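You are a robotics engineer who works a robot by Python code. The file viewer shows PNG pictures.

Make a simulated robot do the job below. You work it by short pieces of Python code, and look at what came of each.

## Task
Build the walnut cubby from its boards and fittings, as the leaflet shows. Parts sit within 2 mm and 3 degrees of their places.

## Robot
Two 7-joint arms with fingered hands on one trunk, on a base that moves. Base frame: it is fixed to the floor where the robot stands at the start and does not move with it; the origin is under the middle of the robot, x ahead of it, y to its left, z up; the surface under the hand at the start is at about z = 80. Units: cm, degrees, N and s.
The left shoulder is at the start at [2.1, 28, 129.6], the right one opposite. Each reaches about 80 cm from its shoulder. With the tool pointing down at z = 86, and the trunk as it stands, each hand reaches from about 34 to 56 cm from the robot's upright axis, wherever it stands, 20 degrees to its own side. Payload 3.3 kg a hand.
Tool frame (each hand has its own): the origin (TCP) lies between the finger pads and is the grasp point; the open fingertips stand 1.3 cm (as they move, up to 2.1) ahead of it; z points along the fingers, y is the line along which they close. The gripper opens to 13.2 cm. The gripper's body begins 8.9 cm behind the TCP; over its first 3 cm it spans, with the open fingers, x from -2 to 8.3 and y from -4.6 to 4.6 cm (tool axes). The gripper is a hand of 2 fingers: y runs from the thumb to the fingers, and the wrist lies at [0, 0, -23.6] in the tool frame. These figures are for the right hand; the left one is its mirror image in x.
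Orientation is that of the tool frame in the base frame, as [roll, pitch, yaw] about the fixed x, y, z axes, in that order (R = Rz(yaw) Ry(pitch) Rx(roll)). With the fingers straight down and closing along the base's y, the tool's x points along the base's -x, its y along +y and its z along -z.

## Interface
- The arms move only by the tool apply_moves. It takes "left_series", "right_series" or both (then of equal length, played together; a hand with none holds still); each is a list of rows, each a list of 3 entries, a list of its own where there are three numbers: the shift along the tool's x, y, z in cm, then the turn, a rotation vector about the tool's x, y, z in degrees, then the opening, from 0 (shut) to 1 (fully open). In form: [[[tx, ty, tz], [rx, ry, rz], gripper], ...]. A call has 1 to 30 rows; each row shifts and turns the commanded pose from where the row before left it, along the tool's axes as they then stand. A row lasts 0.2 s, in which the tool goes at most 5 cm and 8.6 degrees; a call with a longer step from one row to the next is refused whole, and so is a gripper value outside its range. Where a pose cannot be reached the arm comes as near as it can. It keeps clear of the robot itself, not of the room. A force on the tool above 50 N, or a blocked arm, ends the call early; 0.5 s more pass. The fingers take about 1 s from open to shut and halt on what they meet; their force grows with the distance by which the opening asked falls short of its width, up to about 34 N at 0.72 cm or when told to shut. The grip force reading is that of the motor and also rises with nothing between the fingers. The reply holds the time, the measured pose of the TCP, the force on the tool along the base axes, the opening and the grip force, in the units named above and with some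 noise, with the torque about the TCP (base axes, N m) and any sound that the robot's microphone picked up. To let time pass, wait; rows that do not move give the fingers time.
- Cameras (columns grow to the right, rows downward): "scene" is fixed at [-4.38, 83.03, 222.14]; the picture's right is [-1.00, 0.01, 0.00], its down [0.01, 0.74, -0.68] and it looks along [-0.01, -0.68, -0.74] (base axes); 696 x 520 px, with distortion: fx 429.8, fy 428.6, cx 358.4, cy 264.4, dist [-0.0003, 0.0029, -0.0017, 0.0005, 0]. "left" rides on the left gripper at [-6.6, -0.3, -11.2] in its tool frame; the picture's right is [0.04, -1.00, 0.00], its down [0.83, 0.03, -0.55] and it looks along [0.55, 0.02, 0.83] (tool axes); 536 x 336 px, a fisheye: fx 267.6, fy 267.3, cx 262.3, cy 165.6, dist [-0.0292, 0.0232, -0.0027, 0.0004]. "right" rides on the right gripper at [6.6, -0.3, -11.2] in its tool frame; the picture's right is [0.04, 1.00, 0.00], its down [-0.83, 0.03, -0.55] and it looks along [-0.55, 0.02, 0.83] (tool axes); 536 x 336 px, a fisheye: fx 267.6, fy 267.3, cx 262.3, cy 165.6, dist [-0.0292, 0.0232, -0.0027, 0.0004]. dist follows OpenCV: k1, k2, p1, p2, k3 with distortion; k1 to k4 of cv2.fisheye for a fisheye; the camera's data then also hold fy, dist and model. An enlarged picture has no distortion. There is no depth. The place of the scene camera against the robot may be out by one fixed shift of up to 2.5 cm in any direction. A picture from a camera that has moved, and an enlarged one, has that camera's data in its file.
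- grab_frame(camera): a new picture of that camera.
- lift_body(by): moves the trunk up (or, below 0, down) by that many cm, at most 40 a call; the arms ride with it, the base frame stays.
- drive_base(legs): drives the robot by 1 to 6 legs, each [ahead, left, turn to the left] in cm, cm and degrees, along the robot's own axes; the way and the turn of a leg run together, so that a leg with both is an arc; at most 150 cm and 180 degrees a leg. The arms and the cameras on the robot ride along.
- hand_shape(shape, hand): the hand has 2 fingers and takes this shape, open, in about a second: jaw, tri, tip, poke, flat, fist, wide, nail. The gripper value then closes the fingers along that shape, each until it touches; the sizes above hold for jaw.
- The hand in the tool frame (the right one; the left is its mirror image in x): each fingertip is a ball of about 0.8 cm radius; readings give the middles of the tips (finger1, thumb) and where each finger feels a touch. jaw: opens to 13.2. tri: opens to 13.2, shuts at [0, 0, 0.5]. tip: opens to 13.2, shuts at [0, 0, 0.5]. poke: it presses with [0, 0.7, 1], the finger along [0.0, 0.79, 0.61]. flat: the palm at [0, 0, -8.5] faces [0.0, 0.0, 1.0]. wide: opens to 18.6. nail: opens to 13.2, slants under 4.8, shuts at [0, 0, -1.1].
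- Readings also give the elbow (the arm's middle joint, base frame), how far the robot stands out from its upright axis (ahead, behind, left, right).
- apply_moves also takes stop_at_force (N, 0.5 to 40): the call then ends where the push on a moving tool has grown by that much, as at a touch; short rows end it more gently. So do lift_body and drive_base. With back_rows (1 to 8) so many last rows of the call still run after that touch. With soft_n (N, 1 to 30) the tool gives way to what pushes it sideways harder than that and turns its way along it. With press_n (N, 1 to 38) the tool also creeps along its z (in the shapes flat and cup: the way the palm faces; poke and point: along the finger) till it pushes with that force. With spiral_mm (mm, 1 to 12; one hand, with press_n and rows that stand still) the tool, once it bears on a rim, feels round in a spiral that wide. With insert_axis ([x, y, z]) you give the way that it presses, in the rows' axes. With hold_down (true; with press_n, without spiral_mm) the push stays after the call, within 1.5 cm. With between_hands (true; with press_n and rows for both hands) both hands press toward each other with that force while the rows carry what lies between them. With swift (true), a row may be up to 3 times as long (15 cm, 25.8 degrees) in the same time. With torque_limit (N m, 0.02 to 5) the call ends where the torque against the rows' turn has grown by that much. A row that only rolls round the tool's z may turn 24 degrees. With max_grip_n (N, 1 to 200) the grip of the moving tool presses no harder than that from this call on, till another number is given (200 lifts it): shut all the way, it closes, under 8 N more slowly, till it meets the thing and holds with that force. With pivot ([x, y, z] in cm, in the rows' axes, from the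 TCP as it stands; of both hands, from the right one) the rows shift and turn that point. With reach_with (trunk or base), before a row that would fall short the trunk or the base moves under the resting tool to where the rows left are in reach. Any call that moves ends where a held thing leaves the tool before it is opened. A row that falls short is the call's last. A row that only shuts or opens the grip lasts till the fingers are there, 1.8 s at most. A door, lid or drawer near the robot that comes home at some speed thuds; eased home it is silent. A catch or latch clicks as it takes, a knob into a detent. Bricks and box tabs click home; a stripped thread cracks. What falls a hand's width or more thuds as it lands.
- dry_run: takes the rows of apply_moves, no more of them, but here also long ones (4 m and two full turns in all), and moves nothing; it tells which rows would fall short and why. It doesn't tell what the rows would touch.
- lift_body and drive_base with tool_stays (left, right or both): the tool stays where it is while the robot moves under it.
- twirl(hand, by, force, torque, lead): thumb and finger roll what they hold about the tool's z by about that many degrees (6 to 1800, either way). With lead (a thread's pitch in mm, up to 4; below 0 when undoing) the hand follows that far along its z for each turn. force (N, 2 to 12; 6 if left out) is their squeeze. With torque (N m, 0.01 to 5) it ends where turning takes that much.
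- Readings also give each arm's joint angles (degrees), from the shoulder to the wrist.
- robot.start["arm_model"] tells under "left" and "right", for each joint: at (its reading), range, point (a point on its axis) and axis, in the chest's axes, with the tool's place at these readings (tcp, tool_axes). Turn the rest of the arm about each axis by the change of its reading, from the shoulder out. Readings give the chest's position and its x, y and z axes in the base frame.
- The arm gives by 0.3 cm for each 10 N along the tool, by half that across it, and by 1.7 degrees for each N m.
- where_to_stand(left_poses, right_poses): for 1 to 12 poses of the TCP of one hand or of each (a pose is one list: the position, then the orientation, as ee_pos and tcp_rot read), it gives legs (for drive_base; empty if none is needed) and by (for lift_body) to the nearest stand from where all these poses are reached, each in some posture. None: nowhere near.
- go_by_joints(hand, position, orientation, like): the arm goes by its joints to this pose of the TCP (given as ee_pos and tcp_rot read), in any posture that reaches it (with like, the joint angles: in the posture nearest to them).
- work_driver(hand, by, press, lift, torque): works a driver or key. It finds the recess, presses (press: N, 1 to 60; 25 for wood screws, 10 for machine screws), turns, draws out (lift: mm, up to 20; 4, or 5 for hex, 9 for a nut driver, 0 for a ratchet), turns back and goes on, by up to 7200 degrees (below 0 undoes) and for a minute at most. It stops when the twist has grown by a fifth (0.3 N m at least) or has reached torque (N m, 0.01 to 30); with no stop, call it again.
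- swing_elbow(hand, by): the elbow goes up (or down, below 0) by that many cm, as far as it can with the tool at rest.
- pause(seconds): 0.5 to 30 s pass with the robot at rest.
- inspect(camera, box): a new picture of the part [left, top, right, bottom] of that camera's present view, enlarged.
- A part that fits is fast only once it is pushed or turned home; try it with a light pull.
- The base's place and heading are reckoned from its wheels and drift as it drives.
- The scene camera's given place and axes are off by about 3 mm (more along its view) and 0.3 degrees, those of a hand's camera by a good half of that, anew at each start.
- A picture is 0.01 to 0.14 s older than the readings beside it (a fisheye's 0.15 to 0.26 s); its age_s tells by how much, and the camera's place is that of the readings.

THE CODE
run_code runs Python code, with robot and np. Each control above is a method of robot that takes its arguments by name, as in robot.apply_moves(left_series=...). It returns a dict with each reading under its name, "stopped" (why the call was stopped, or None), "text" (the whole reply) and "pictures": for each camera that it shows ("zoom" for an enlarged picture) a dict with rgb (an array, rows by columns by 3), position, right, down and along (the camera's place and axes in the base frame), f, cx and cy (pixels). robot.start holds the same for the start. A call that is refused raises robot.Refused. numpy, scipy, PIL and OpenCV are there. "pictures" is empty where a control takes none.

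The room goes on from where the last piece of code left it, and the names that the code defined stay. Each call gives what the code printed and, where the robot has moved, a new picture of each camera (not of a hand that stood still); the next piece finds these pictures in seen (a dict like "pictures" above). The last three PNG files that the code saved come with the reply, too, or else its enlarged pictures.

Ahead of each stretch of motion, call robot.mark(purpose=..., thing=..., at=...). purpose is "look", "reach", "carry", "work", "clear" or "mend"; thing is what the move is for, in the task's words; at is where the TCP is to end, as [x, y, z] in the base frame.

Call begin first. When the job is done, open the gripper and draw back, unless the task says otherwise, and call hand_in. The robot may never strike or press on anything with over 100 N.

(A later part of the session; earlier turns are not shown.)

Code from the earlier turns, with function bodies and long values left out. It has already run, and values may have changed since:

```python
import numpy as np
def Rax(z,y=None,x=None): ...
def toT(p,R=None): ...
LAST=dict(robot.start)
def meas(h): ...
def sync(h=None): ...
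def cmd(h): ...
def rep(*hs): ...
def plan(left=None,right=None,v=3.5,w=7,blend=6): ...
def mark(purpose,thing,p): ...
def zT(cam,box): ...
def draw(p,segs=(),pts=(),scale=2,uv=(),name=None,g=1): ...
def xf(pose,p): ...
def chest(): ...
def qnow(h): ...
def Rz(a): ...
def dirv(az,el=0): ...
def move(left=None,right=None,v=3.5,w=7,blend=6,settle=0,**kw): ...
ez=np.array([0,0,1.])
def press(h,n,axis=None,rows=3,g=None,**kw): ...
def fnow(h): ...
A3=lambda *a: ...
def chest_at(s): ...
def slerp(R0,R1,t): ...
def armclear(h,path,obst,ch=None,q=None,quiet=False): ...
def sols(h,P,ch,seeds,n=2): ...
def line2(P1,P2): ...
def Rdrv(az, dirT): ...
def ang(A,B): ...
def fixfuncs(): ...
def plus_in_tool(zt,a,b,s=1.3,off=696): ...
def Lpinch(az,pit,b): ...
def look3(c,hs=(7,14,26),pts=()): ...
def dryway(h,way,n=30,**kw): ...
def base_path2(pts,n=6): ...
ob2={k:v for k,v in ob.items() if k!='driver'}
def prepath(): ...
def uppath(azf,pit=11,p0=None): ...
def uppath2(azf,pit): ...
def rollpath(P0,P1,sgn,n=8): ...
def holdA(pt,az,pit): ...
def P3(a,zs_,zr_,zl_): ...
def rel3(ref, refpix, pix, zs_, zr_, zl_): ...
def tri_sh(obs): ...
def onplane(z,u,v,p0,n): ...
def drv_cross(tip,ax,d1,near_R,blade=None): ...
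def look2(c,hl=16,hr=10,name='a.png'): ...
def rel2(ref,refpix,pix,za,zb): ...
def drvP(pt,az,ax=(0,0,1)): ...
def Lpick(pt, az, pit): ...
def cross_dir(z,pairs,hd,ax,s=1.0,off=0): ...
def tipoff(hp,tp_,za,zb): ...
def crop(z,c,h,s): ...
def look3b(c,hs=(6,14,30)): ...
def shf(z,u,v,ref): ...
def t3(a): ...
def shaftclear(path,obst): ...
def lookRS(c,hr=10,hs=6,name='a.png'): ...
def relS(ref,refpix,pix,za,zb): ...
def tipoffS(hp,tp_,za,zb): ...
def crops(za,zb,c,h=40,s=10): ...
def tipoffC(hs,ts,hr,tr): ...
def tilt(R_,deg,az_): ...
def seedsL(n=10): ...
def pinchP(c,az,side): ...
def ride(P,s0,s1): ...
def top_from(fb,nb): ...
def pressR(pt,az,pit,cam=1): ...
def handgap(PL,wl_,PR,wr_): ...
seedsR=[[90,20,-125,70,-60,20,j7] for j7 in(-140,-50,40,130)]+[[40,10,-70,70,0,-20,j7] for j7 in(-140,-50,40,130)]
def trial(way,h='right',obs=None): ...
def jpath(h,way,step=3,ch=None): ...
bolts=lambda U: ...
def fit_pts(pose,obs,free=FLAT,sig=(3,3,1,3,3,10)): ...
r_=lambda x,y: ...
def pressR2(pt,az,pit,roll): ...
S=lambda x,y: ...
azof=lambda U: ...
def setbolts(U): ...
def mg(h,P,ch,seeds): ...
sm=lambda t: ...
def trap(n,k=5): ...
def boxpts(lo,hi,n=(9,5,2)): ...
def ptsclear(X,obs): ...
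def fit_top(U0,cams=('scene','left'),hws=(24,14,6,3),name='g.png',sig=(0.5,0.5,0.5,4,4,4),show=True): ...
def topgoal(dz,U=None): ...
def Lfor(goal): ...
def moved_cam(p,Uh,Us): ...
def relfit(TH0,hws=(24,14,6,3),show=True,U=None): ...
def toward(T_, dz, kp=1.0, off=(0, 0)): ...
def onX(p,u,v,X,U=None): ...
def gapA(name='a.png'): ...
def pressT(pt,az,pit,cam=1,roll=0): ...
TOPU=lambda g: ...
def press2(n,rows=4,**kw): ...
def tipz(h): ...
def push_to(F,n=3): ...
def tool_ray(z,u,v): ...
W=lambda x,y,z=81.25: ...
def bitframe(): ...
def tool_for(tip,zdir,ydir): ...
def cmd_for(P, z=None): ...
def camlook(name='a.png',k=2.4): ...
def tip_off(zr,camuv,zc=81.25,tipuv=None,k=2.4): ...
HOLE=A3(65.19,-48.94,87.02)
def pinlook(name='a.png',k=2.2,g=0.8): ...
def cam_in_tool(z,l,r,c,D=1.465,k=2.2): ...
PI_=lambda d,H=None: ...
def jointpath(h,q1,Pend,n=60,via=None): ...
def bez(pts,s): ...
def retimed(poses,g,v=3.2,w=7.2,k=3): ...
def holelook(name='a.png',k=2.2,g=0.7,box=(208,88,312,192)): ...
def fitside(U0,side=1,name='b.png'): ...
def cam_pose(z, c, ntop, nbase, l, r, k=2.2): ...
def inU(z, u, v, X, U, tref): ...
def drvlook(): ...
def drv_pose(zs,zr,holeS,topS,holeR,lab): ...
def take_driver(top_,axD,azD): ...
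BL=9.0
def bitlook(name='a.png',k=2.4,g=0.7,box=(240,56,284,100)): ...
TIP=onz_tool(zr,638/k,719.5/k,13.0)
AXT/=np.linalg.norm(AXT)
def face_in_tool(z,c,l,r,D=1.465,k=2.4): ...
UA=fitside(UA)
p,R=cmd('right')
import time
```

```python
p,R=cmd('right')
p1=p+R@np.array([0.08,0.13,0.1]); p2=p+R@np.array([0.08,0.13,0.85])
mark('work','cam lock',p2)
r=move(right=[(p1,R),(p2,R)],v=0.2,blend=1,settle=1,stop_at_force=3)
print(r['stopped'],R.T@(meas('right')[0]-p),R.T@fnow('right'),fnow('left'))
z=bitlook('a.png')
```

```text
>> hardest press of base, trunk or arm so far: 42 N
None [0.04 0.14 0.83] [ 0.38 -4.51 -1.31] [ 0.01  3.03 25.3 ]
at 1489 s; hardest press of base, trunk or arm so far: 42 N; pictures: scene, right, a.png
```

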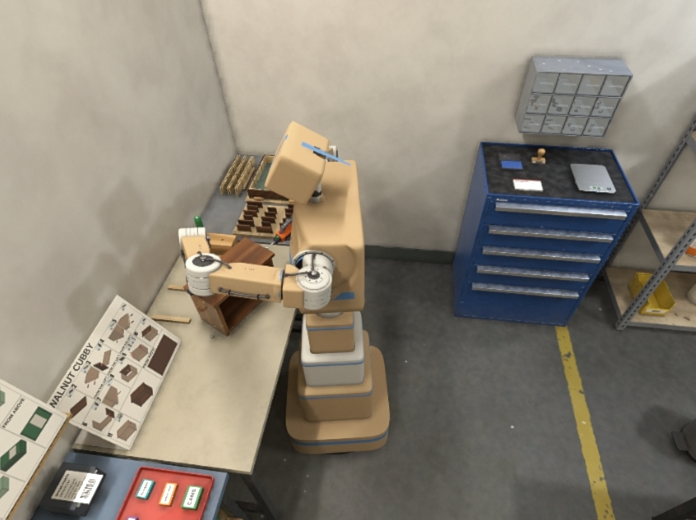

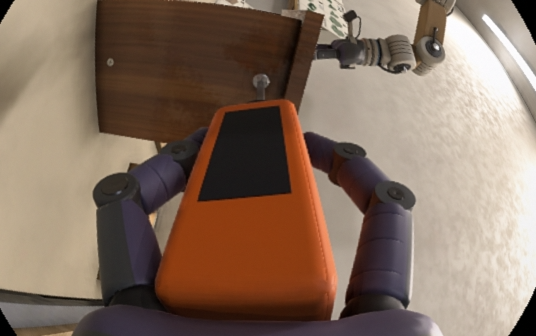

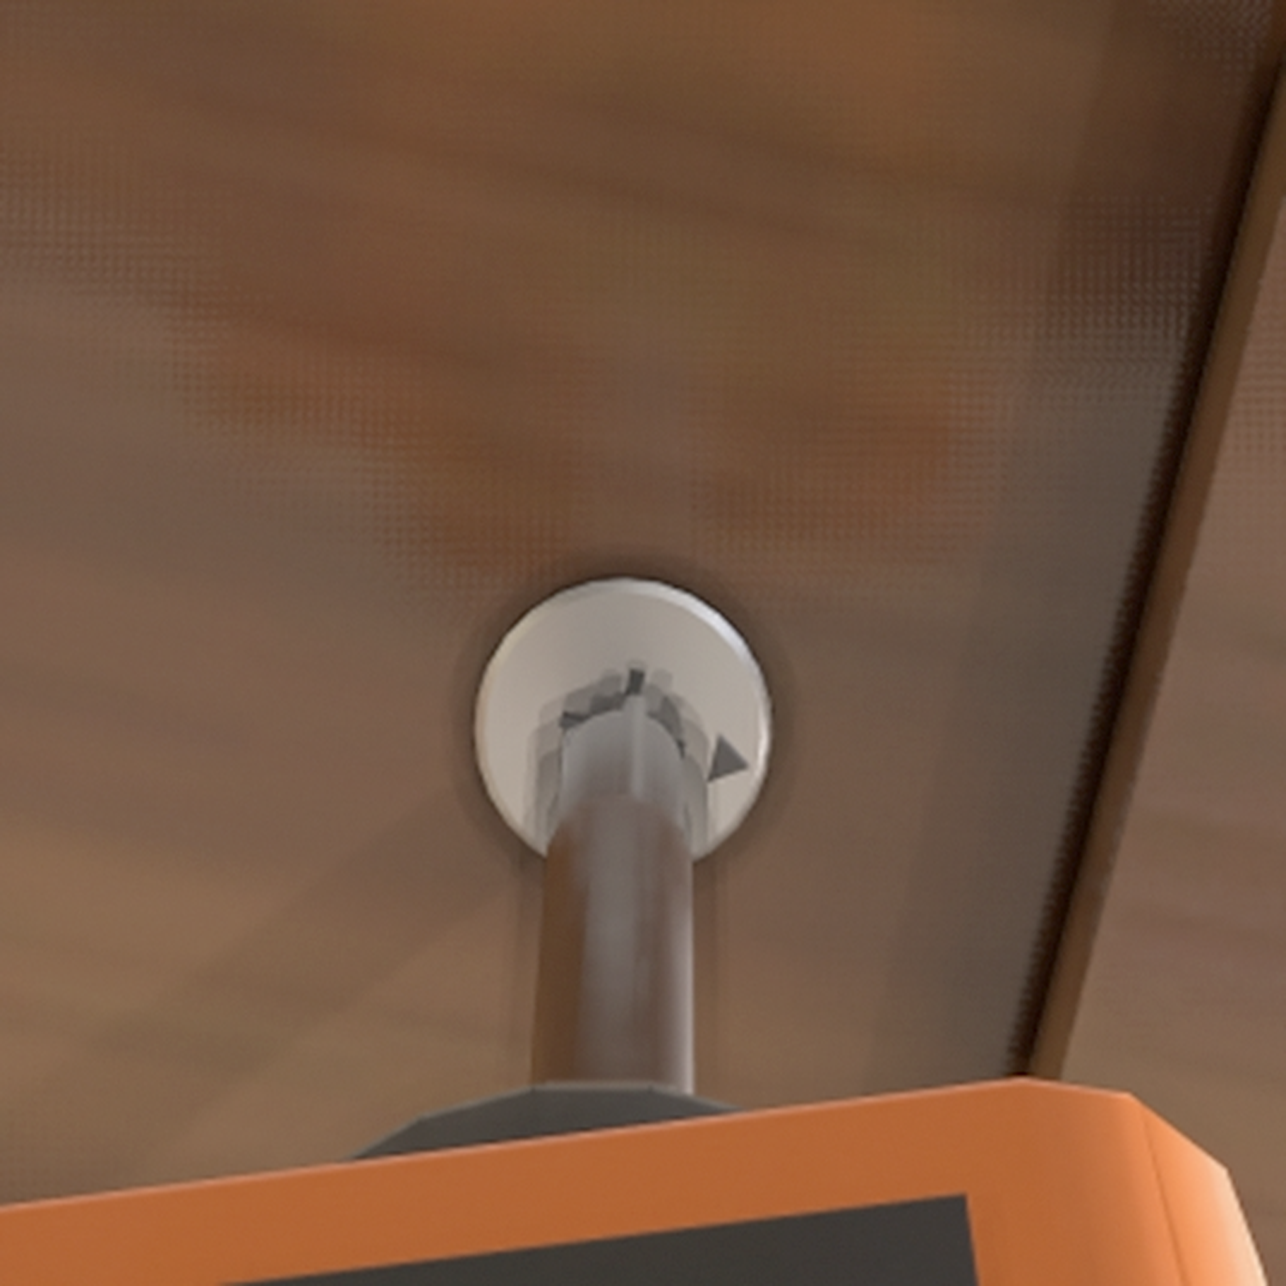

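```python
p,R=cmd('right')
mark('work','cam lock',p)
r=press('right',12,rows=8)
print(r['text'][:900])
print(R.T@fnow('right'),fnow('left'))
z=bitlook('a.png')
```

```text
>> hardest press of base, trunk or arm so far: 42 N
pressed [-0.03  0.06 -0.04] mean [-5.55, -8.53, -3.42]
clock: 1490.5
left_ee_pos: [53.73, -14.48, 103.24]
left_tcp_rot: [-179.2, -15.8, -34.6]
left_wrist_force: [1.7, 1.4, 24.4]
left_mean force: [2.01, 2.93, 24.58]
left_still pressing with: 25
left_ft_torque: [0.07, -0.02, -0.02]
left_opening: 0.23
left_grip_force: 0.0
left_shape: jaw
left_fingertips: [[0.0, 0.93, 0.52], [0.0, -1.19, 0.49]]
left_touch: [[-0.58, 0.69, 1.4], [-0.46, -1.16, 1.38]]
left_joint angles: [96.4, -2.7, -104.3, 73.8, -65.9, -0.7, 40.6]
left_elbow: [37.96, 8.09, 136.46]
right_ee_pos: [29.3, -48.15, 97.7]
right_tcp_rot: [90.6, 9.3, 145.0]
right_wrist_force: [-7.2, -10.6, -3.1]
right_mean force: [-5.55, -8.53, -3.42]
right_ft_torque: [-0.05, -0.21, -0.05]
right_opening: 4.15
right_grip_force: 33.8
right_shape: jaw
right_fingertips: [[0.04, 2.44, 0.25], [-0.02, -2.71, 0.33]]
right_touch: [[-0.1, 1.93, 0.29], [0.06, -2.35, 0.28]]
right_joint angles: [-17.4, 68.3, -73.1, 87.
[  0.36  -3.19 -12.79] [ 1.51  1.61 24.4 ]
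at 1491 s; hardest press of base, trunk or arm so far: 42 N; pictures: scene, a.png
```

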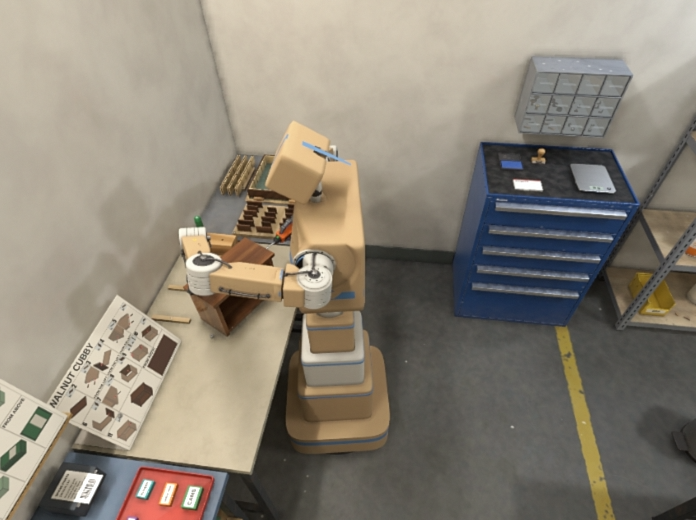

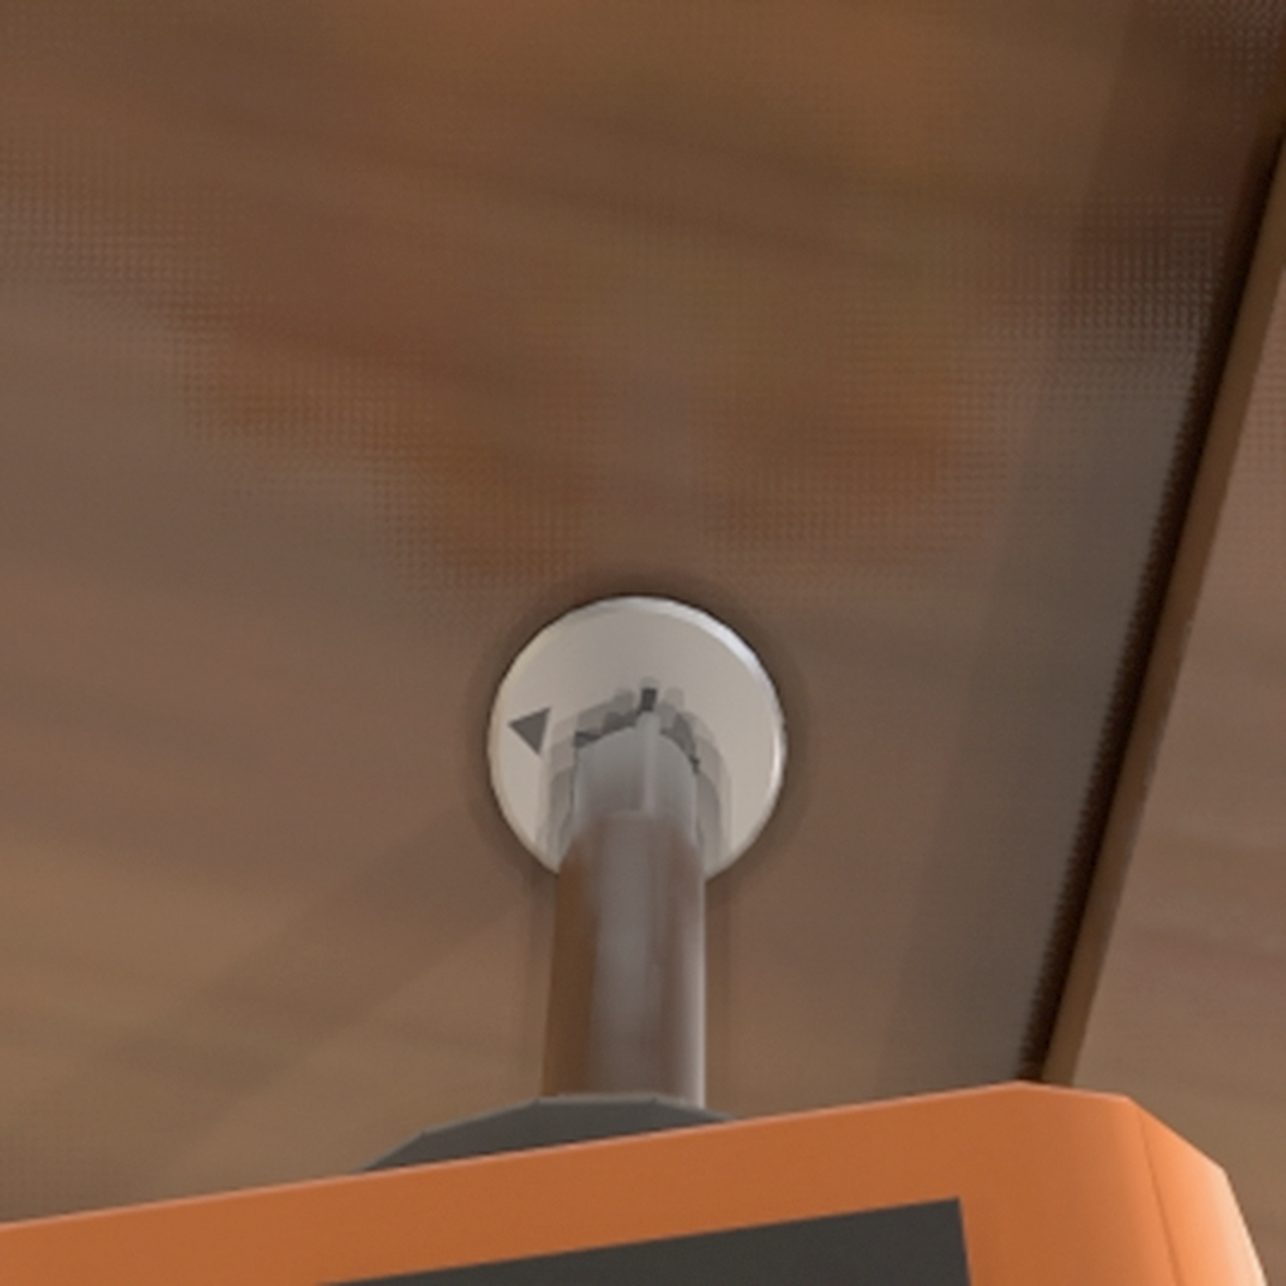

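```python
import glob,os
print(sorted(glob.glob('*.png'),key=os.path.getmtime)[:60])
z=zT('scene',[70,370,150,450]); draw(z,scale=2,name='a.png')
print(R.T@np.array(toT(np.zeros(3),np.eye(3))[1]@np.array(LAST['right_ft_torque'])))
```

```text
['leaf.png', 'z4.png', 's.png', 'r.png', 'h.png', 'w.png', 'l.png', 'z.png', 'pick.png', 'b2.png', 'b1.png', 'g0.png', 'c.png', 'g.png', 'b.png', 'a.png']
[-0.07 -0.06 -0.2 ]
at 1491 s; hardest press of base, trunk or arm so far: 42 N; pictures: a.png
```

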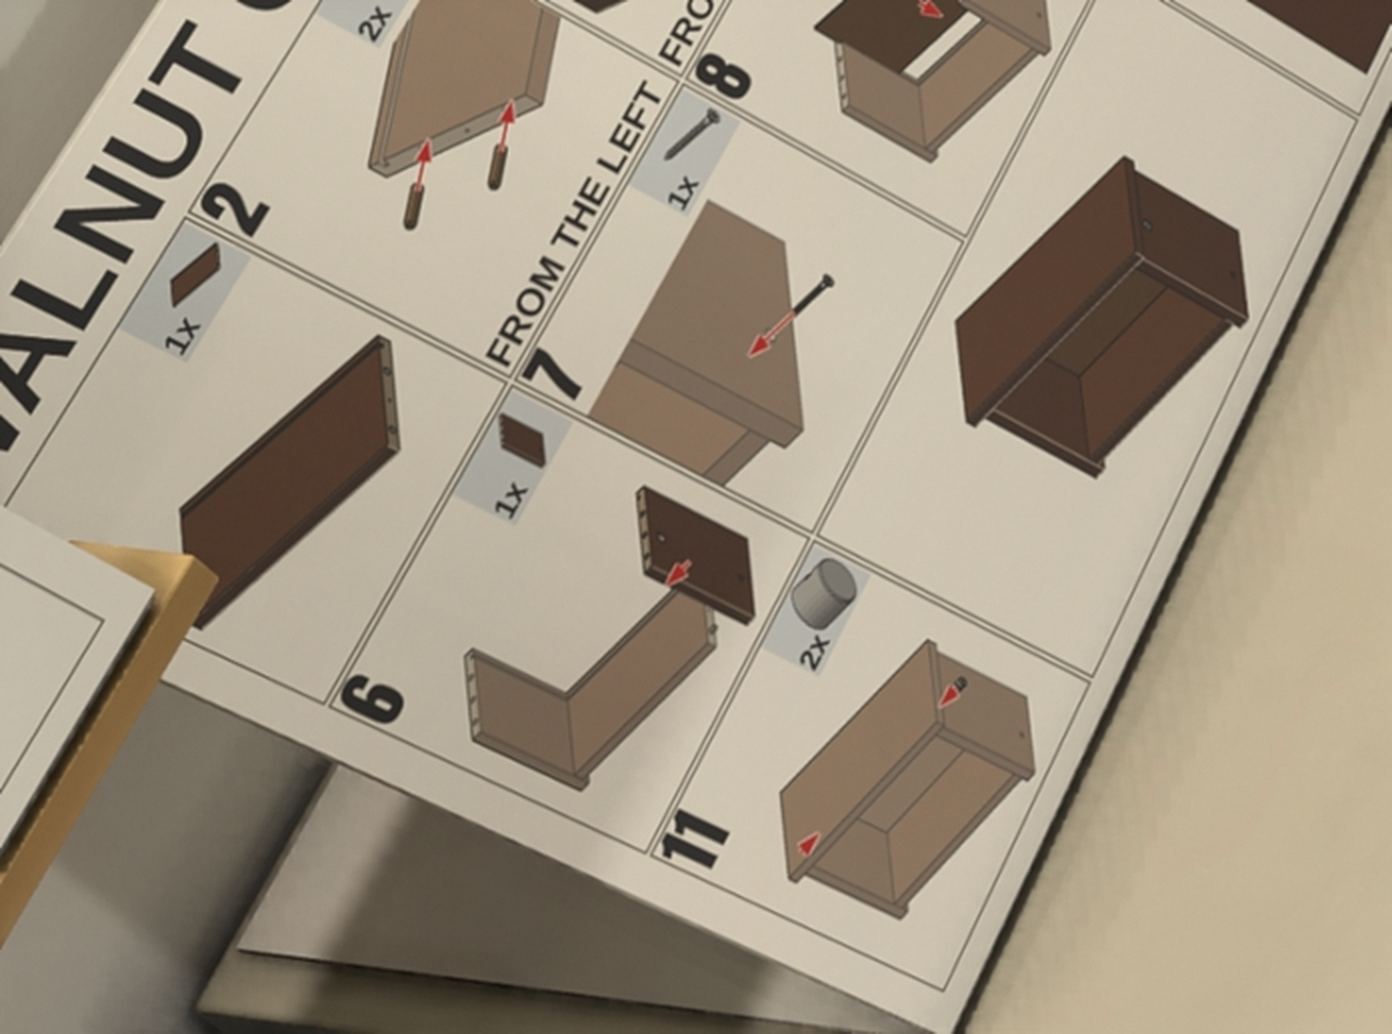

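```python
p,R=cmd('right')
r=press('right',17,rows=5)
print(R.T@fnow('right'),fnow('left'),R.T@np.array(toT(np.zeros(3),np.eye(3))[1]@np.array(LAST['right_ft_torque'])))
print(meas('left')[0],meas('right')[0])
z=bitlook('a.png')
```

```text
>> hardest press of base, trunk or arm so far: 42 N
pressed [0.   0.04 0.01] mean [-8.55, -12.52, -3.04]
[ -0.46  -3.58 -15.86] [ 2.33  3.83 24.3 ] [-0.04 -0.02 -0.34]
[ 54.54  -7.03 103.24] [ 34.63 -43.58  97.71]
at 1492 s; hardest press of base, trunk or arm so far: 42 N; pictures: scene, a.png
```

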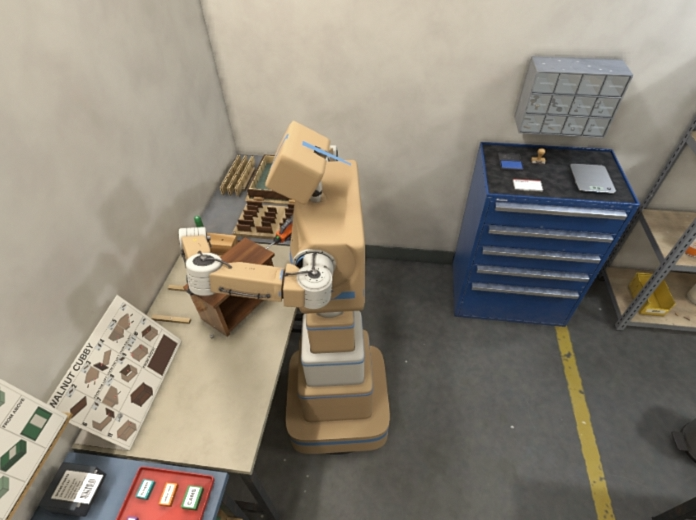

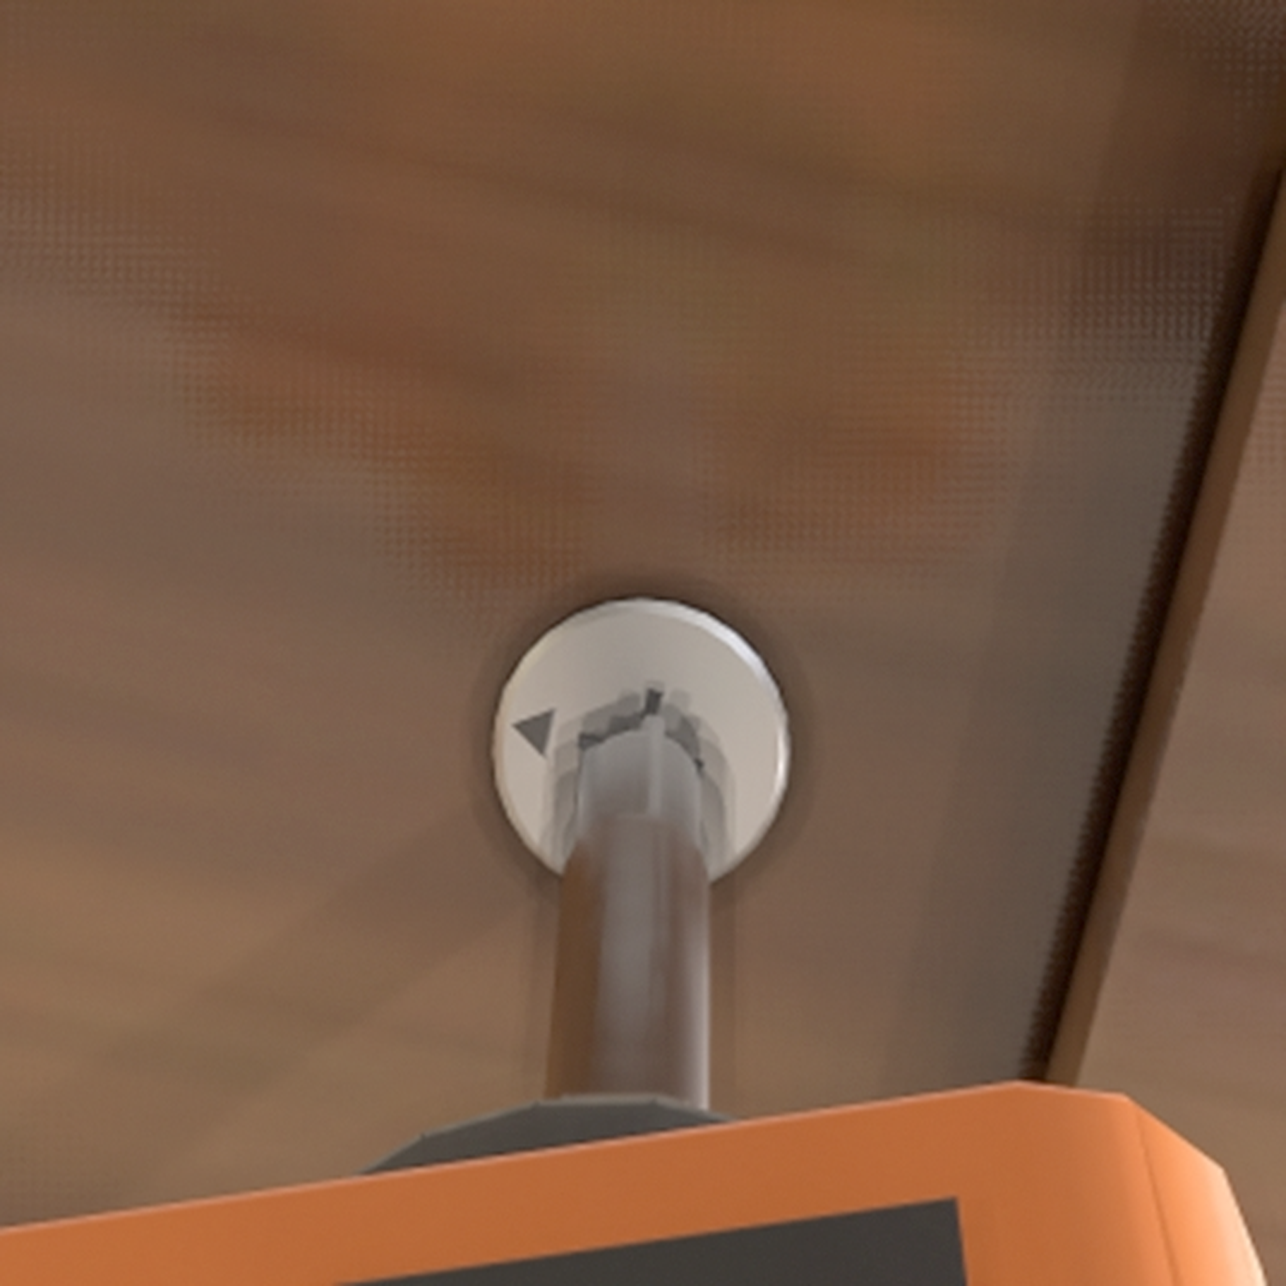

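```python
def Upose(c,th): return (A3(c[0],c[1],82.05),Rz(th))
def sc(s): return -9 if not s else min(s[0][1],4*s[0][2])
sdL=[[q[0],q[1],-q[2],q[3],-q[4],q[5],-q[6]] for q in seedsR]
t0=time.time()
cU=(45,-21)
res=[]
for th in (0,15,30):
    U=Upose(cU,th); X=U[1][:,0]; hole=xf(U,[-14.9,-1,15.6])
    for hz in (122,130):
      for (bu,bv,hd) in [(-35,-20,0),(-30,-30,0),(-25,-40,10),(-25,-45,25),(-20,-35,0),(-15,-45,0),(-30,-10,-10)]:
        ch=chest_at((bu,bv,hd,hz))
        out=[]
        for roll in (0,90,-90):
            P=(hole-X*1.0,Rax(X,x=-ez)@Rz(roll)); out.append(sols('left',P,ch,[[20,30,40,80,-30,20,j] for j in(-120,0,120)]+[[60,10,-70,80,-30,20,j] for j in(-120,0,120)],1))
        bi=max(out,key=sc)
        out2=[sols('right',tool_for(hole-X*0.5,X,yd),ch,[[-19,67,-71,85,66,56,j] for j in(50,-40)]+[[20,20,-20,90,20,20,j] for j in(50,-40)],1) for yd in (ez,U[1][:,1])]
        bl=max(out2,key=sc)
        print(th,hz,(bu,bv,hd),'ins',sc(bi),bi[:1],'lock',sc(bl),bl[:1])
    print(time.time()-t0)
    if time.time()-t0>40: break
```

```text
0 122 (-35, -20, 0) ins 4 [([66, -19, -125, 35, 20, -62, -164], 4, 7)] lock 4 [([31, -7, -83, 76, 79, -29, -1], 5, 1)]
0 122 (-30, -30, 0) ins 22 [([36, 1, -74, 72, 62, -29, 112], 22, 6)] lock -9 []
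0 122 (-25, -40, 10) ins 32 [([31, 13, -71, 88, 52, -26, 21], 32, 8)] lock -9 []
0 122 (-25, -45, 25) ins 31 [([51, 8, -93, 71, 42, -27, 141], 31, 11)] lock -9 []
0 122 (-20, -35, 0) ins 12 [([19, 12, -71, 103, 72, -23, 90], 12, 3)] lock -9 []
0 122 (-15, -45, 0) ins 16 [([-12, 18, -37, 124, 41, -15, 87], 20, 4)] lock -9 []
0 122 (-30, -10, -10) ins 0 [([66, -23, -124, 38, 12, -78, -160], 0, 6)] lock 8 [([30, 8, -88, 97, 76, -30, -2], 8, 3)]
0 130 (-35, -20, 0) ins -9 [] lock 6 [([50, -13, -139, 47, 78, -73, -36], 6, 3)]
0 130 (-30, -30, 0) ins 20 [([44, -3, -106, 44, 63, -40, 149], 20, 5)] lock -9 []
0 130 (-25, -40, 10) ins 28 [([30, 8, -77, 67, 54, -15, 125], 30, 7)] lock -9 []
0 130 (-25, -45, 25) ins 21 [([43, -2, -95, 46, 45, -12, 150], 21, 6)] lock -9 []
0 130 (-20, -35, 0) ins 20 [([13, 9, -67, 85, 64, -10, 104], 20, 5)] lock -9 []
0 130 (-15, -45, 0) ins 32 [([-6, 23, -49, 104, 51, -3, 102], 33, 8)] lock -9 []
0 130 (-30, -10, -10) ins -9 [] lock 16 [([22, 5, -85, 77, 68, -16, -77], 16, 4)]
21.84393620491028
15 122 (-35, -20, 0) ins -9 [] lock 32 [([28, 22, -73, 100, 50, -26, 13], 34, 8)]
15 122 (-30, -30, 0) ins 9 [([70, -14, -124, 52, 15, -88, -161], 9, 9)] lock 9 [([35, 5, -94, 92, 75, -33, 4], 9, 3)]
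15 122 (-25, -40, 10) ins 16 [([80, -7, -131, 77, 2, -93, -141], 16, 12)] lock -4 [([11, -13, -73, 87, 70, -11, -18], 10, -1)]
15 122 (-25, -45, 25) ins 10 [([59, -13, -117, 52, 53, -56, 158], 10, 7)] lock -4 [([7, -18, -62, 84, 74, -1, -112], 5, -1)]
15 122 (-20, -35, 0) ins 2 [([76, -3, -127, 91, 1, -113, 127], 2, 9)] lock -8 [([-7, -11, -66, 101, 50, -3, -119], 12, -2)]
15 122 (-15, -45, 0) ins 0 [([8, 6, -64, 108, 82, -12, 75], 2, 0)] lock -9 []
15 122 (-30, -10, -10) ins -9 [] lock 37 [([36, 36, -84, 107, 46, -23, 27], 37, 10)]
15 130 (-35, -20, 0) ins -9 [] lock 32 [([24, 17, -74, 82, 50, -13, 22], 34, 8)]
15 130 (-30, -30, 0) ins -9 [] lock 12 [([30, 2, -97, 72, 70, -24, 21], 14, 3)]
15 130 (-25, -40, 10) ins 10 [([54, -13, -136, 43, 53, -74, 86], 10, 5)] lock 0 [([7, -15, -68, 67, 63, 2, -3], 8, 0)]
15 130 (-25, -45, 25) ins -9 [] lock -4 [([7, -20, -60, 62, 72, 6, -3], 3, -1)]
15 130 (-20, -35, 0) ins 8 [([66, -9, -134, 73, -2, -107, -133], 8, 8)] lock 0 [([15, -7, -97, 74, 79, -14, 4], 5, 0)]
15 130 (-15, -45, 0) ins 16 [([-1, 1, -53, 90, 68, 0, 91], 16, 4)] lock -9 []
15 130 (-30, -10, -10) ins -9 [] lock 44 [([22, 29, -73, 90, 40, -6, 26], 44, 11)]
41.776665449142456
at 1492 s; hardest press of base, trunk or arm so far: 42 N; pictures: none, as the robot has not moved
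```

```python
UC=(UA[0].copy(),UA[1].copy()); UC[0][2]=82.05
print({k:(v[0][0].round(1),v[1]) for k,v in ob2.items()})
p,R=meas('right')
PS=tool_for(HOLE+ez*1.3,-ez,dirv(78))
way=[(p-R[:,2]*1.0,R),(p-R[:,2]*3.5,R),(A3(41,-51.5,101),slerp(R,PS[1],0.45)),(A3(55,-50.5,103.3),slerp(R,PS[1],0.88)),(PS[0]+A3(-2,0,1.0),PS[1]),PS]
print(trial(way))
ps=plan(right=way)['right']
obx={k:v for k,v in ob2.items() if k!='driver'}
armclear('right',ps,obx)
DP=np.array([[0,0,z] for z in (13,11,9,7,5,3)]+[[x,y,5] for x in(-2,2) for y in(-2,2)],float)
for k,(pose,(lo,hi)) in obx.items():
    d=[np.linalg.norm(np.maximum(np.maximum(np.array(lo)-((DP@x[1].T+x[0]-pose[0])@pose[1]),((DP@x[1].T+x[0]-pose[0])@pose[1])-np.array(hi)),0),axis=1).min() for x in ps]
    print(k,np.round(min(d),1),int(np.argmin(d)),len(ps))
```

```text
{'manual': (array([0., 0., 0.]), ([72.4, -50.8, 87], [75.4, -47.8, 100.1])), 'stand': (array([0., 0., 0.]), ([60.5, -52.3, 80], [77.5, -45.85, 87.05])), 'holder': (array([0., 0., 0.]), ([59.5, -43, 80], [72, -33.7, 83.1])), 'table': (array([0., 0., 0.]), ([25.4, -55, 70], [85, 44.6, 80.05])), 'bot': (array([ 48.5, -19.5,  82. ]), ([-13.4, -7.5, -0.75], [13.4, 7.5, 0.75])), 'B': (array([ 48.5, -19.5,  82. ]), ([-14.9, -7.5, -2], [-13.4, 7.5, 18])), 'A': (array([ 48.5, -19.5,  82. ]), ([13.4, -7.5, -2], [14.9, 7.5, 18])), 'panel': (array([ 48.5, -19.5,  82. ]), ([-13.9, 6.17, 0.15], [13.9, 6.47, 18.4])), 'leaflet': (array([66., 22., 80.]), ([0, -21, 0], [0.5, 21, 32])), 'driver': (array([ 64.2, -49.4,  95. ]), ([-2.4, -1.9, -6], [2.4, 1.9, 7.7])), 'top': (array([ 48.1, -19.3, 100.8]), ([-16, -8, -0.75], [16, 8, 0.75])), 'rack': (array([0., 0., 0.]), ([28, -95, 70], [75, -57, 89]))}
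(18, 'every row is in reach', {'driver': (-0.9, 17)})
right arm {'rack': (5.2, 0)}
manual 5.3 17 18
stand 1.3 17 18
holder 7.9 17 18
table 8.3 17 18
bot 12.5 8 18
B 29.3 0 18
A 1.0 0 18
panel 6.4 4 18
leaflet 46.2 0 18
top 2.5 0 18
rack 8.1 17 18
at 1492 s; hardest press of base, trunk or arm so far: 42 N; pictures: scene
```

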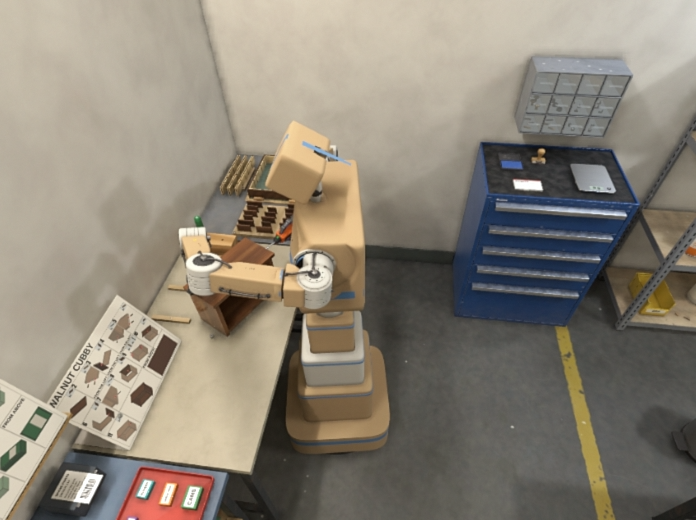

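```python
p,R=cmd('right')
mark('clear','cam lock',p-R[:,2]*3.5)
r=move(right=[(p-R[:,2]*3.5,R)],v=1.5); sync('right')
z=zT('right',[230,40,294,104]); draw(z,scale=1.6,name='b.png',g=0.7)
way=[(A3(41,-51.5,101),slerp(R,PS[1],0.45)),(A3(55,-50.5,103.3),slerp(R,PS[1],0.88)),(PS[0]+A3(-2,0,1.0),PS[1]),PS]
mark('carry','driver',PS[0]); r=move(right=way,settle=1); rep('right'); print(fnow('left'))
zr=camlook('a.png')
```

```text
>> hardest press of base, trunk or arm so far: 42 N
Traceback (most recent call last):
  File "code607", line 6, in <module>
    mark('carry','driver',PS[0]); r=move(right=way,settle=1); rep('right'); print(fnow('left'))
                                    ~~~~^^^^^^^^^^^^^^^^^^^^
  File "code45", line 5, in move
    return play(ps,**kw)
  File "code31", line 8, in play
    if 'every row is in reach' not in t: raise RuntimeError('dry(%d): '%N+t)
                                         ^^^^^^^^^^^^^^^^^^^^^^^^^^^^^^^^^^^
RuntimeError: dry(18): right hand would fall short: row 16, 17 (row 16: joint 1, 2 at its end (1 is at the shoulder); short by 1.2 cm and 1.0 degrees; another posture of the arm reaches the last pose; with reach_with the robot looks for a place from which the rows are in reach)
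right fingertips at the last pose, as now bent (base frame): [[59.3, -54.9, 101.1], [58.3, -59.9, 101.2]]
at 1493 s; hardest press of base, trunk or arm so far: 42 N; pictures: scene, right, b.png
```

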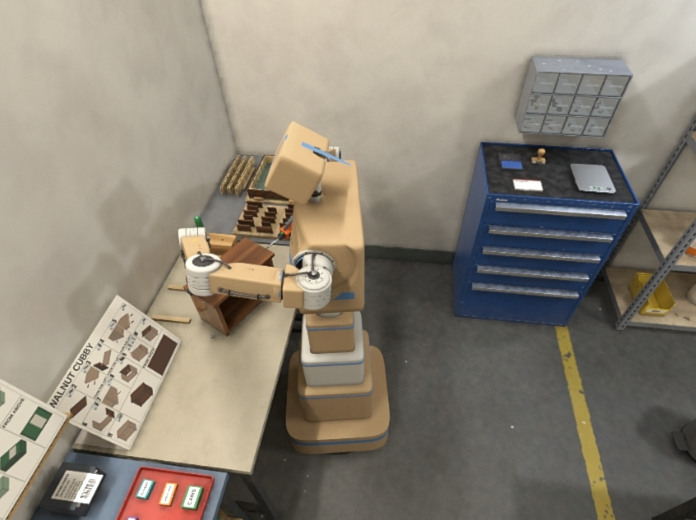

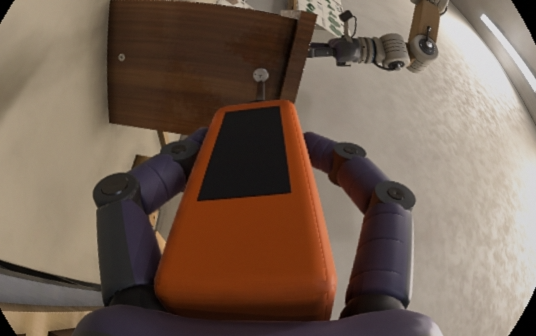

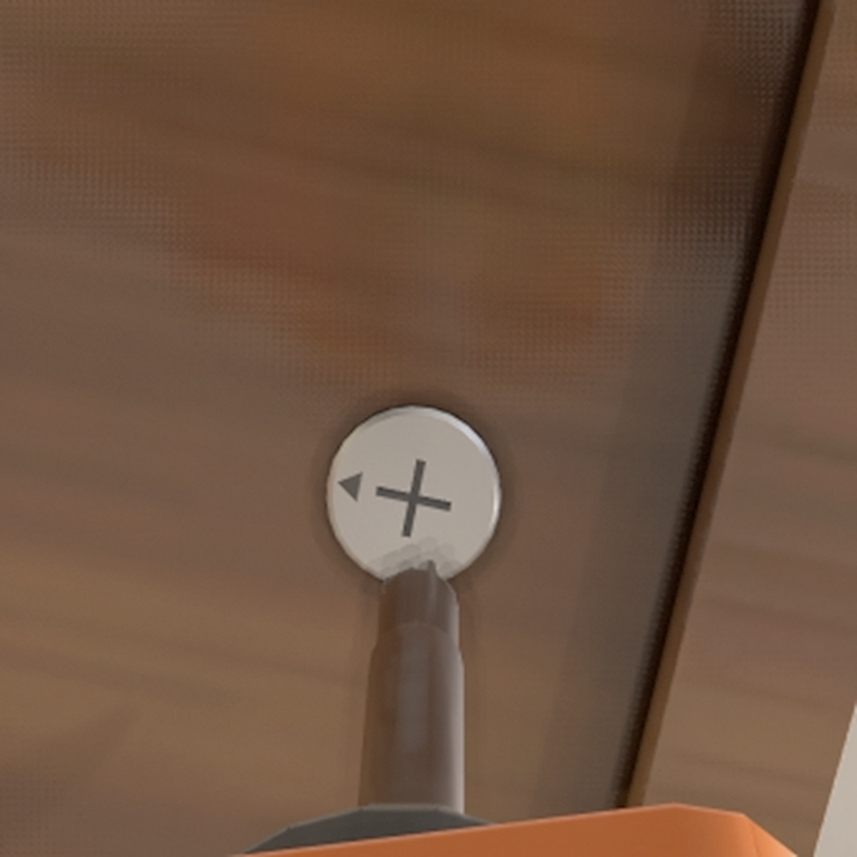

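```python
p,R=cmd('right'); print(qnow('right'))
print(sols('right',PS,chest(),seedsR+[list(qnow('right'))],4))
for a,b,zz in[(0.45,0.88,103.3),(0.6,1,103.3),(0.3,0.7,103.3),(0.45,0.88,102),(0.7,1,104),(0.2,0.6,101)]:
  for vv in(-51.5,-48):
    way=[(A3(41,vv,101),slerp(R,PS[1],a)),(A3(55,vv+1,zz),slerp(R,PS[1],b)),(PS[0]+A3(-2,0,1.0),PS[1]),PS]
    print(a,b,zz,vv,dryway('right',way))
```

```text
[-23.3  66.6 -67.9  80.9  70.7  59.   55.5]
[([100, 30, -131, 51, -66, 29, 37], 16, 22), ([101, 30, -132, 52, -66, 29, 38], 15, 22), ([46, 13, 10, 68, 4, -115, -96], 0, 16)]
0.45 0.88 103.3 -51.5 (17, 'right hand would fall short: row 16, 17 (row 16: joint 1, 2 at its end (1 is at the shoulder); short by 1.2 cm and 1.0 degrees; another posture of the arm reaches the last pose; with reach_with the robot looks for a place from which the rows are in reach)')
0.45 0.88 103.3 -48 (17, 'every row is in reach')
0.6 1 103.3 -51.5 (18, 'right hand would fall short: row 17, 18 (row 17: joint 1, 2 at its end (1 is at the shoulder); short by 1.4 cm and 0.0 degrees; another posture of the arm reaches the last pose; with reach_with the robot looks for a place from which the rows are in reach)')
0.6 1 103.3 -48 (18, 'right hand would fall short: row 17, 18 (row 17: joint 1, 2 at its end (1 is at the shoulder); short by 1.6 cm and 0.0 degrees; another posture of the arm reaches the last pose; with reach_with the robot looks for a place from which the rows are in reach)')
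0.3 0.7 103.3 -51.5 (16, 'every row is in reach')
0.3 0.7 103.3 -48 (16, 'every row is in reach')
0.45 0.88 102 -51.5 (17, 'right hand would fall short: row 16, 17 (row 16: joint 1, 2 at its end (1 is at the shoulder); short by 1.2 cm and 1.0 degrees; another posture of the arm reaches the last pose; with reach_with the robot looks for a place from which the rows are in reach)')
0.45 0.88 102 -48 (17, 'every row is in reach')
0.7 1 104 -51.5 (19, 'right hand would fall short: row 18, 19 (row 18: joint 1, 2 at its end (1 is at the shoulder); short by 1.6 cm and 0.0 degrees; another posture of the arm reaches the last pose; with reach_with the robot looks for a place from which the rows are in reach)')
0.7 1 104 -48 (19, 'right hand would fall short: row 18, 19 (row 18: joint 1, 2 at its end (1 is at the shoulder); short by 1.7 cm and 0.0 degrees; another posture of the arm reaches the last pose; with reach_with the robot looks for a place from which the rows are in reach)')
0.2 0.6 101 -51.5 (16, 'every row is in reach')
0.2 0.6 101 -48 (16, 'every row is in reach')
at 1493 s; hardest press of base, trunk or arm so far: 42 N; pictures: scene
```

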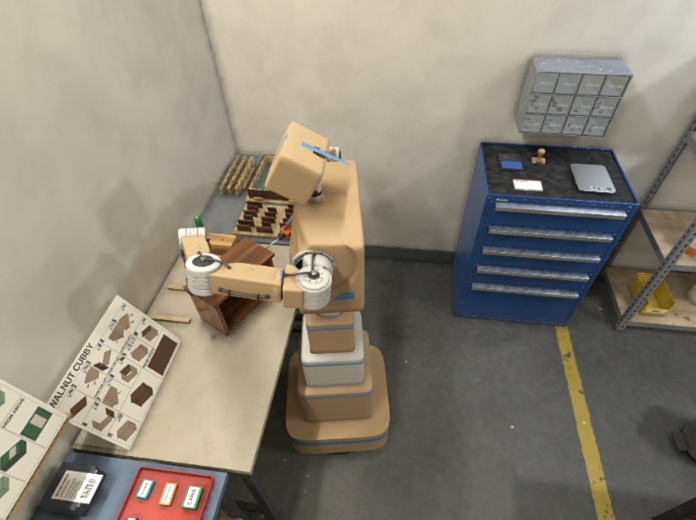

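```python
way=[(A3(41,-51.5,101),slerp(R,PS[1],0.3)),(A3(55,-51,103.3),slerp(R,PS[1],0.7)),(PS[0]+A3(-2,0,1.0),PS[1]),PS]
ps=plan(right=way)['right']
cl={}
for x in ps:
    for k,v in ptsclear(DP@x[1].T+x[0],obx).items(): cl[k]=round(min(cl.get(k,99),v),1)
print(cl); print(dryway('right',way+[(PS[0]-ez*8,PS[1])]))
if min(v for k,v in cl.items() if k!='stand')>2.5 and cl['stand']>1:
    mark('carry','driver',PS[0]); r=move(right=way,settle=1); rep('right'); print(fnow('left'))
    zr=camlook('a.png')
```

```text
{'manual': 5.3, 'stand': 1.3, 'holder': 7.9, 'table': 8.3, 'bot': 13.0, 'B': 31.2, 'A': 2.9, 'panel': 5.5, 'leaflet': 47.7, 'top': 3.2, 'rack': 8.1}
(18, 'every row is in reach')
>> hardest press of base, trunk or arm so far: 42 N
R p [ 65.06 -48.96 101.36] z [0.003, -0.004, -1.0] y [0.052, 0.999, -0.003] | lag [ 0.02 -0.09  0.04] [ 0.  -0.2  0. ] | F [-0.4  0.5 -4. ] M [-0.    0.01 -0.05] open 4.09 grip 34.2 q [  93   34 -106   46  -81   11   26]
t 1498.4 stand [  9.6  -15.5   10.21 134.07] stopped None
[-0.68  1.32 26.3 ]
at 1498 s; hardest press of base, trunk or arm so far: 42 N; pictures: scene, right, left, a.png
```

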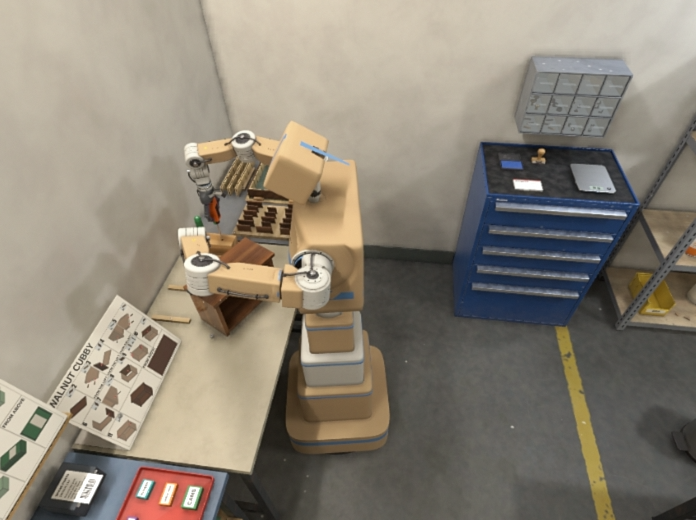

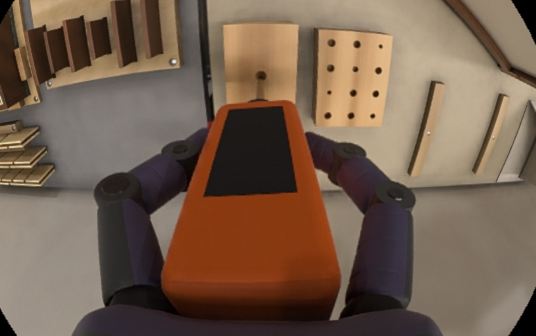

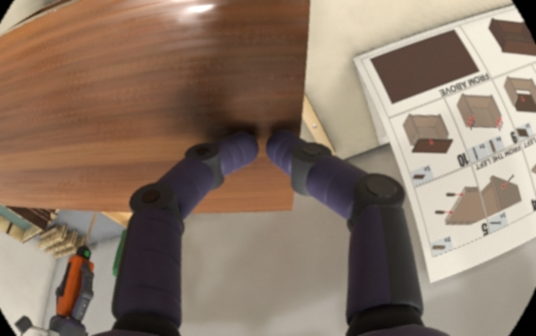

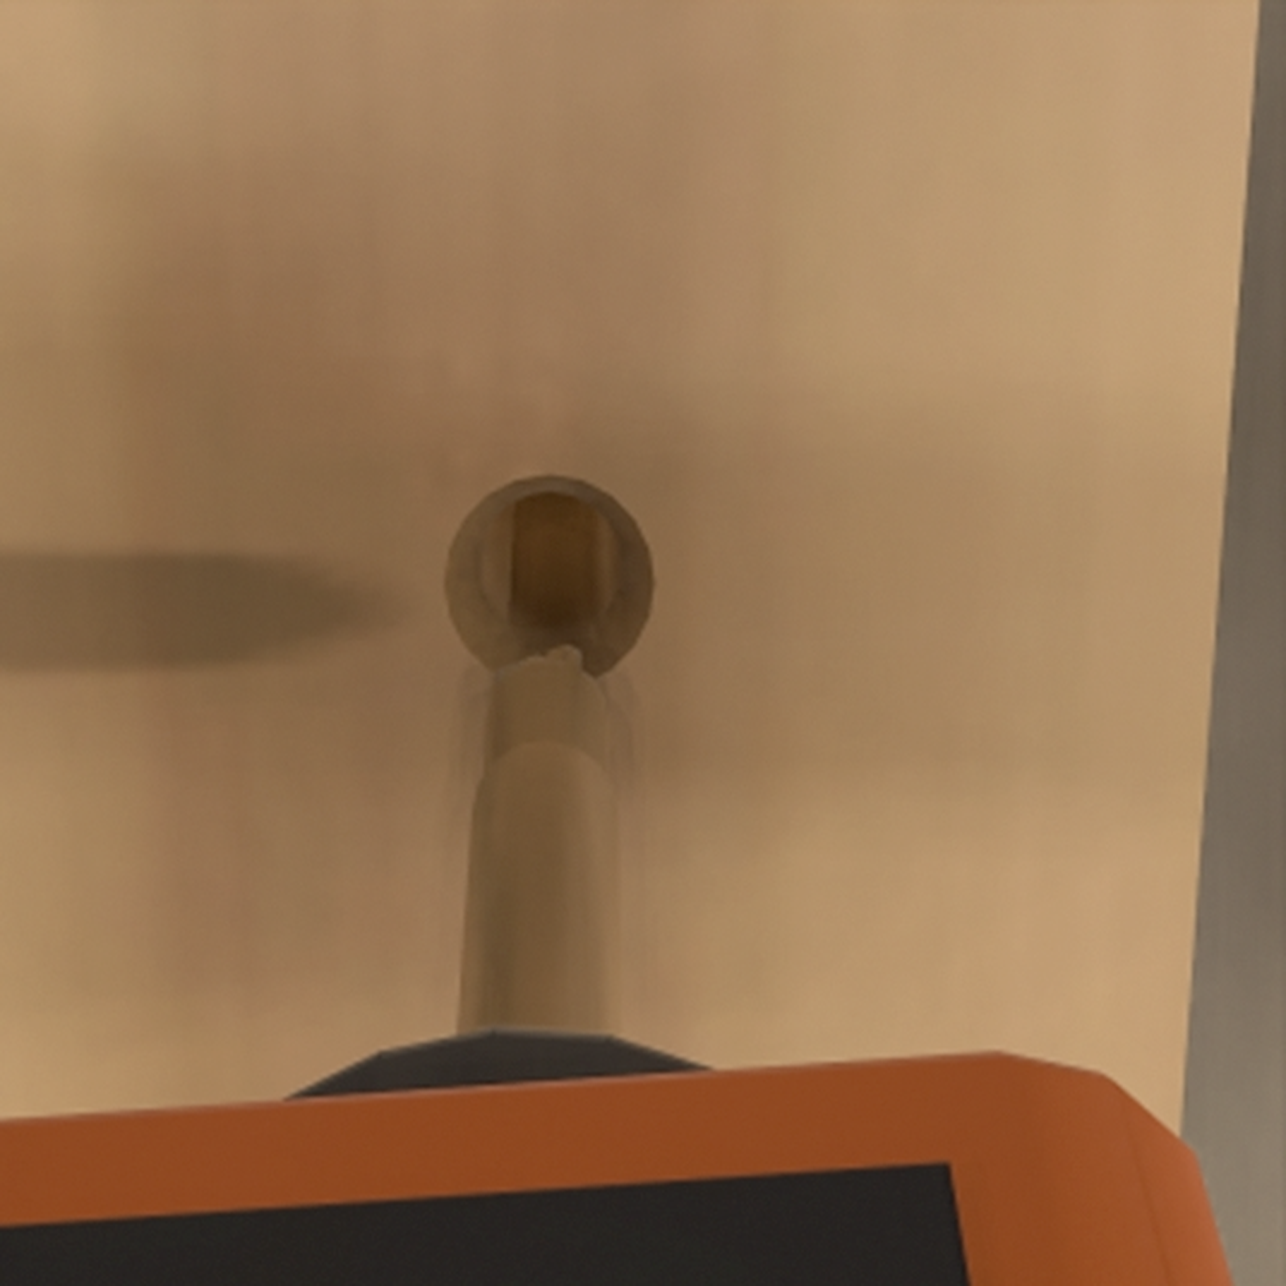

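```python
c,tp=tip_off(zr,(550,580),zc=87.02,tipuv=(545,668))
p,R=cmd('right'); d=c-tp; d[2]=0; print(d)
if np.linalg.norm(d)<0.4:
    pe=A3(p[0]+d[0],p[1]+d[1],93.55)
    mark('carry','driver',pe)
    r=move(right=[(p+d-ez*0.6,R),(p+d-ez*2.2,R),(pe,R)],v=0.6,blend=1,stop_at_force=3); rep('right')
```

```text
cam [ 64.93 -48.87  87.02] tip [ 65.06 -48.89  88.19] off [ 0.13 -0.02  1.17] tip px [561.2  680.62]
[-0.13  0.02  0.  ]
>> hardest press of base, trunk or arm so far: 42 N
>> stopped in row 15 (right hand): the force on the tool changed by as much as was asked; the commanded pose now lies on the row's line, as far along as the tool got
R p [ 64.91 -48.86  93.83] z [0.003, -0.004, -1.0] y [0.052, 0.999, -0.003] | lag [0. 0. 0.] [0. 0. 0.] | F [ 0.2 -0.1 -3.3] M [-0.    0.01  0.04] open 4.09 grip 34.4 q [  86   30 -115   41  -68   17   29]
t 1502.6 stand [  9.61 -15.5   10.21 133.87] stopped stopped in row 15 (right hand): the force on the tool changed by as much as was asked; the commanded pose now lies on the row's line, as far along as the tool got
at 1503 s; hardest press of base, trunk or arm so far: 42 N; pictures: scene, right, left
```

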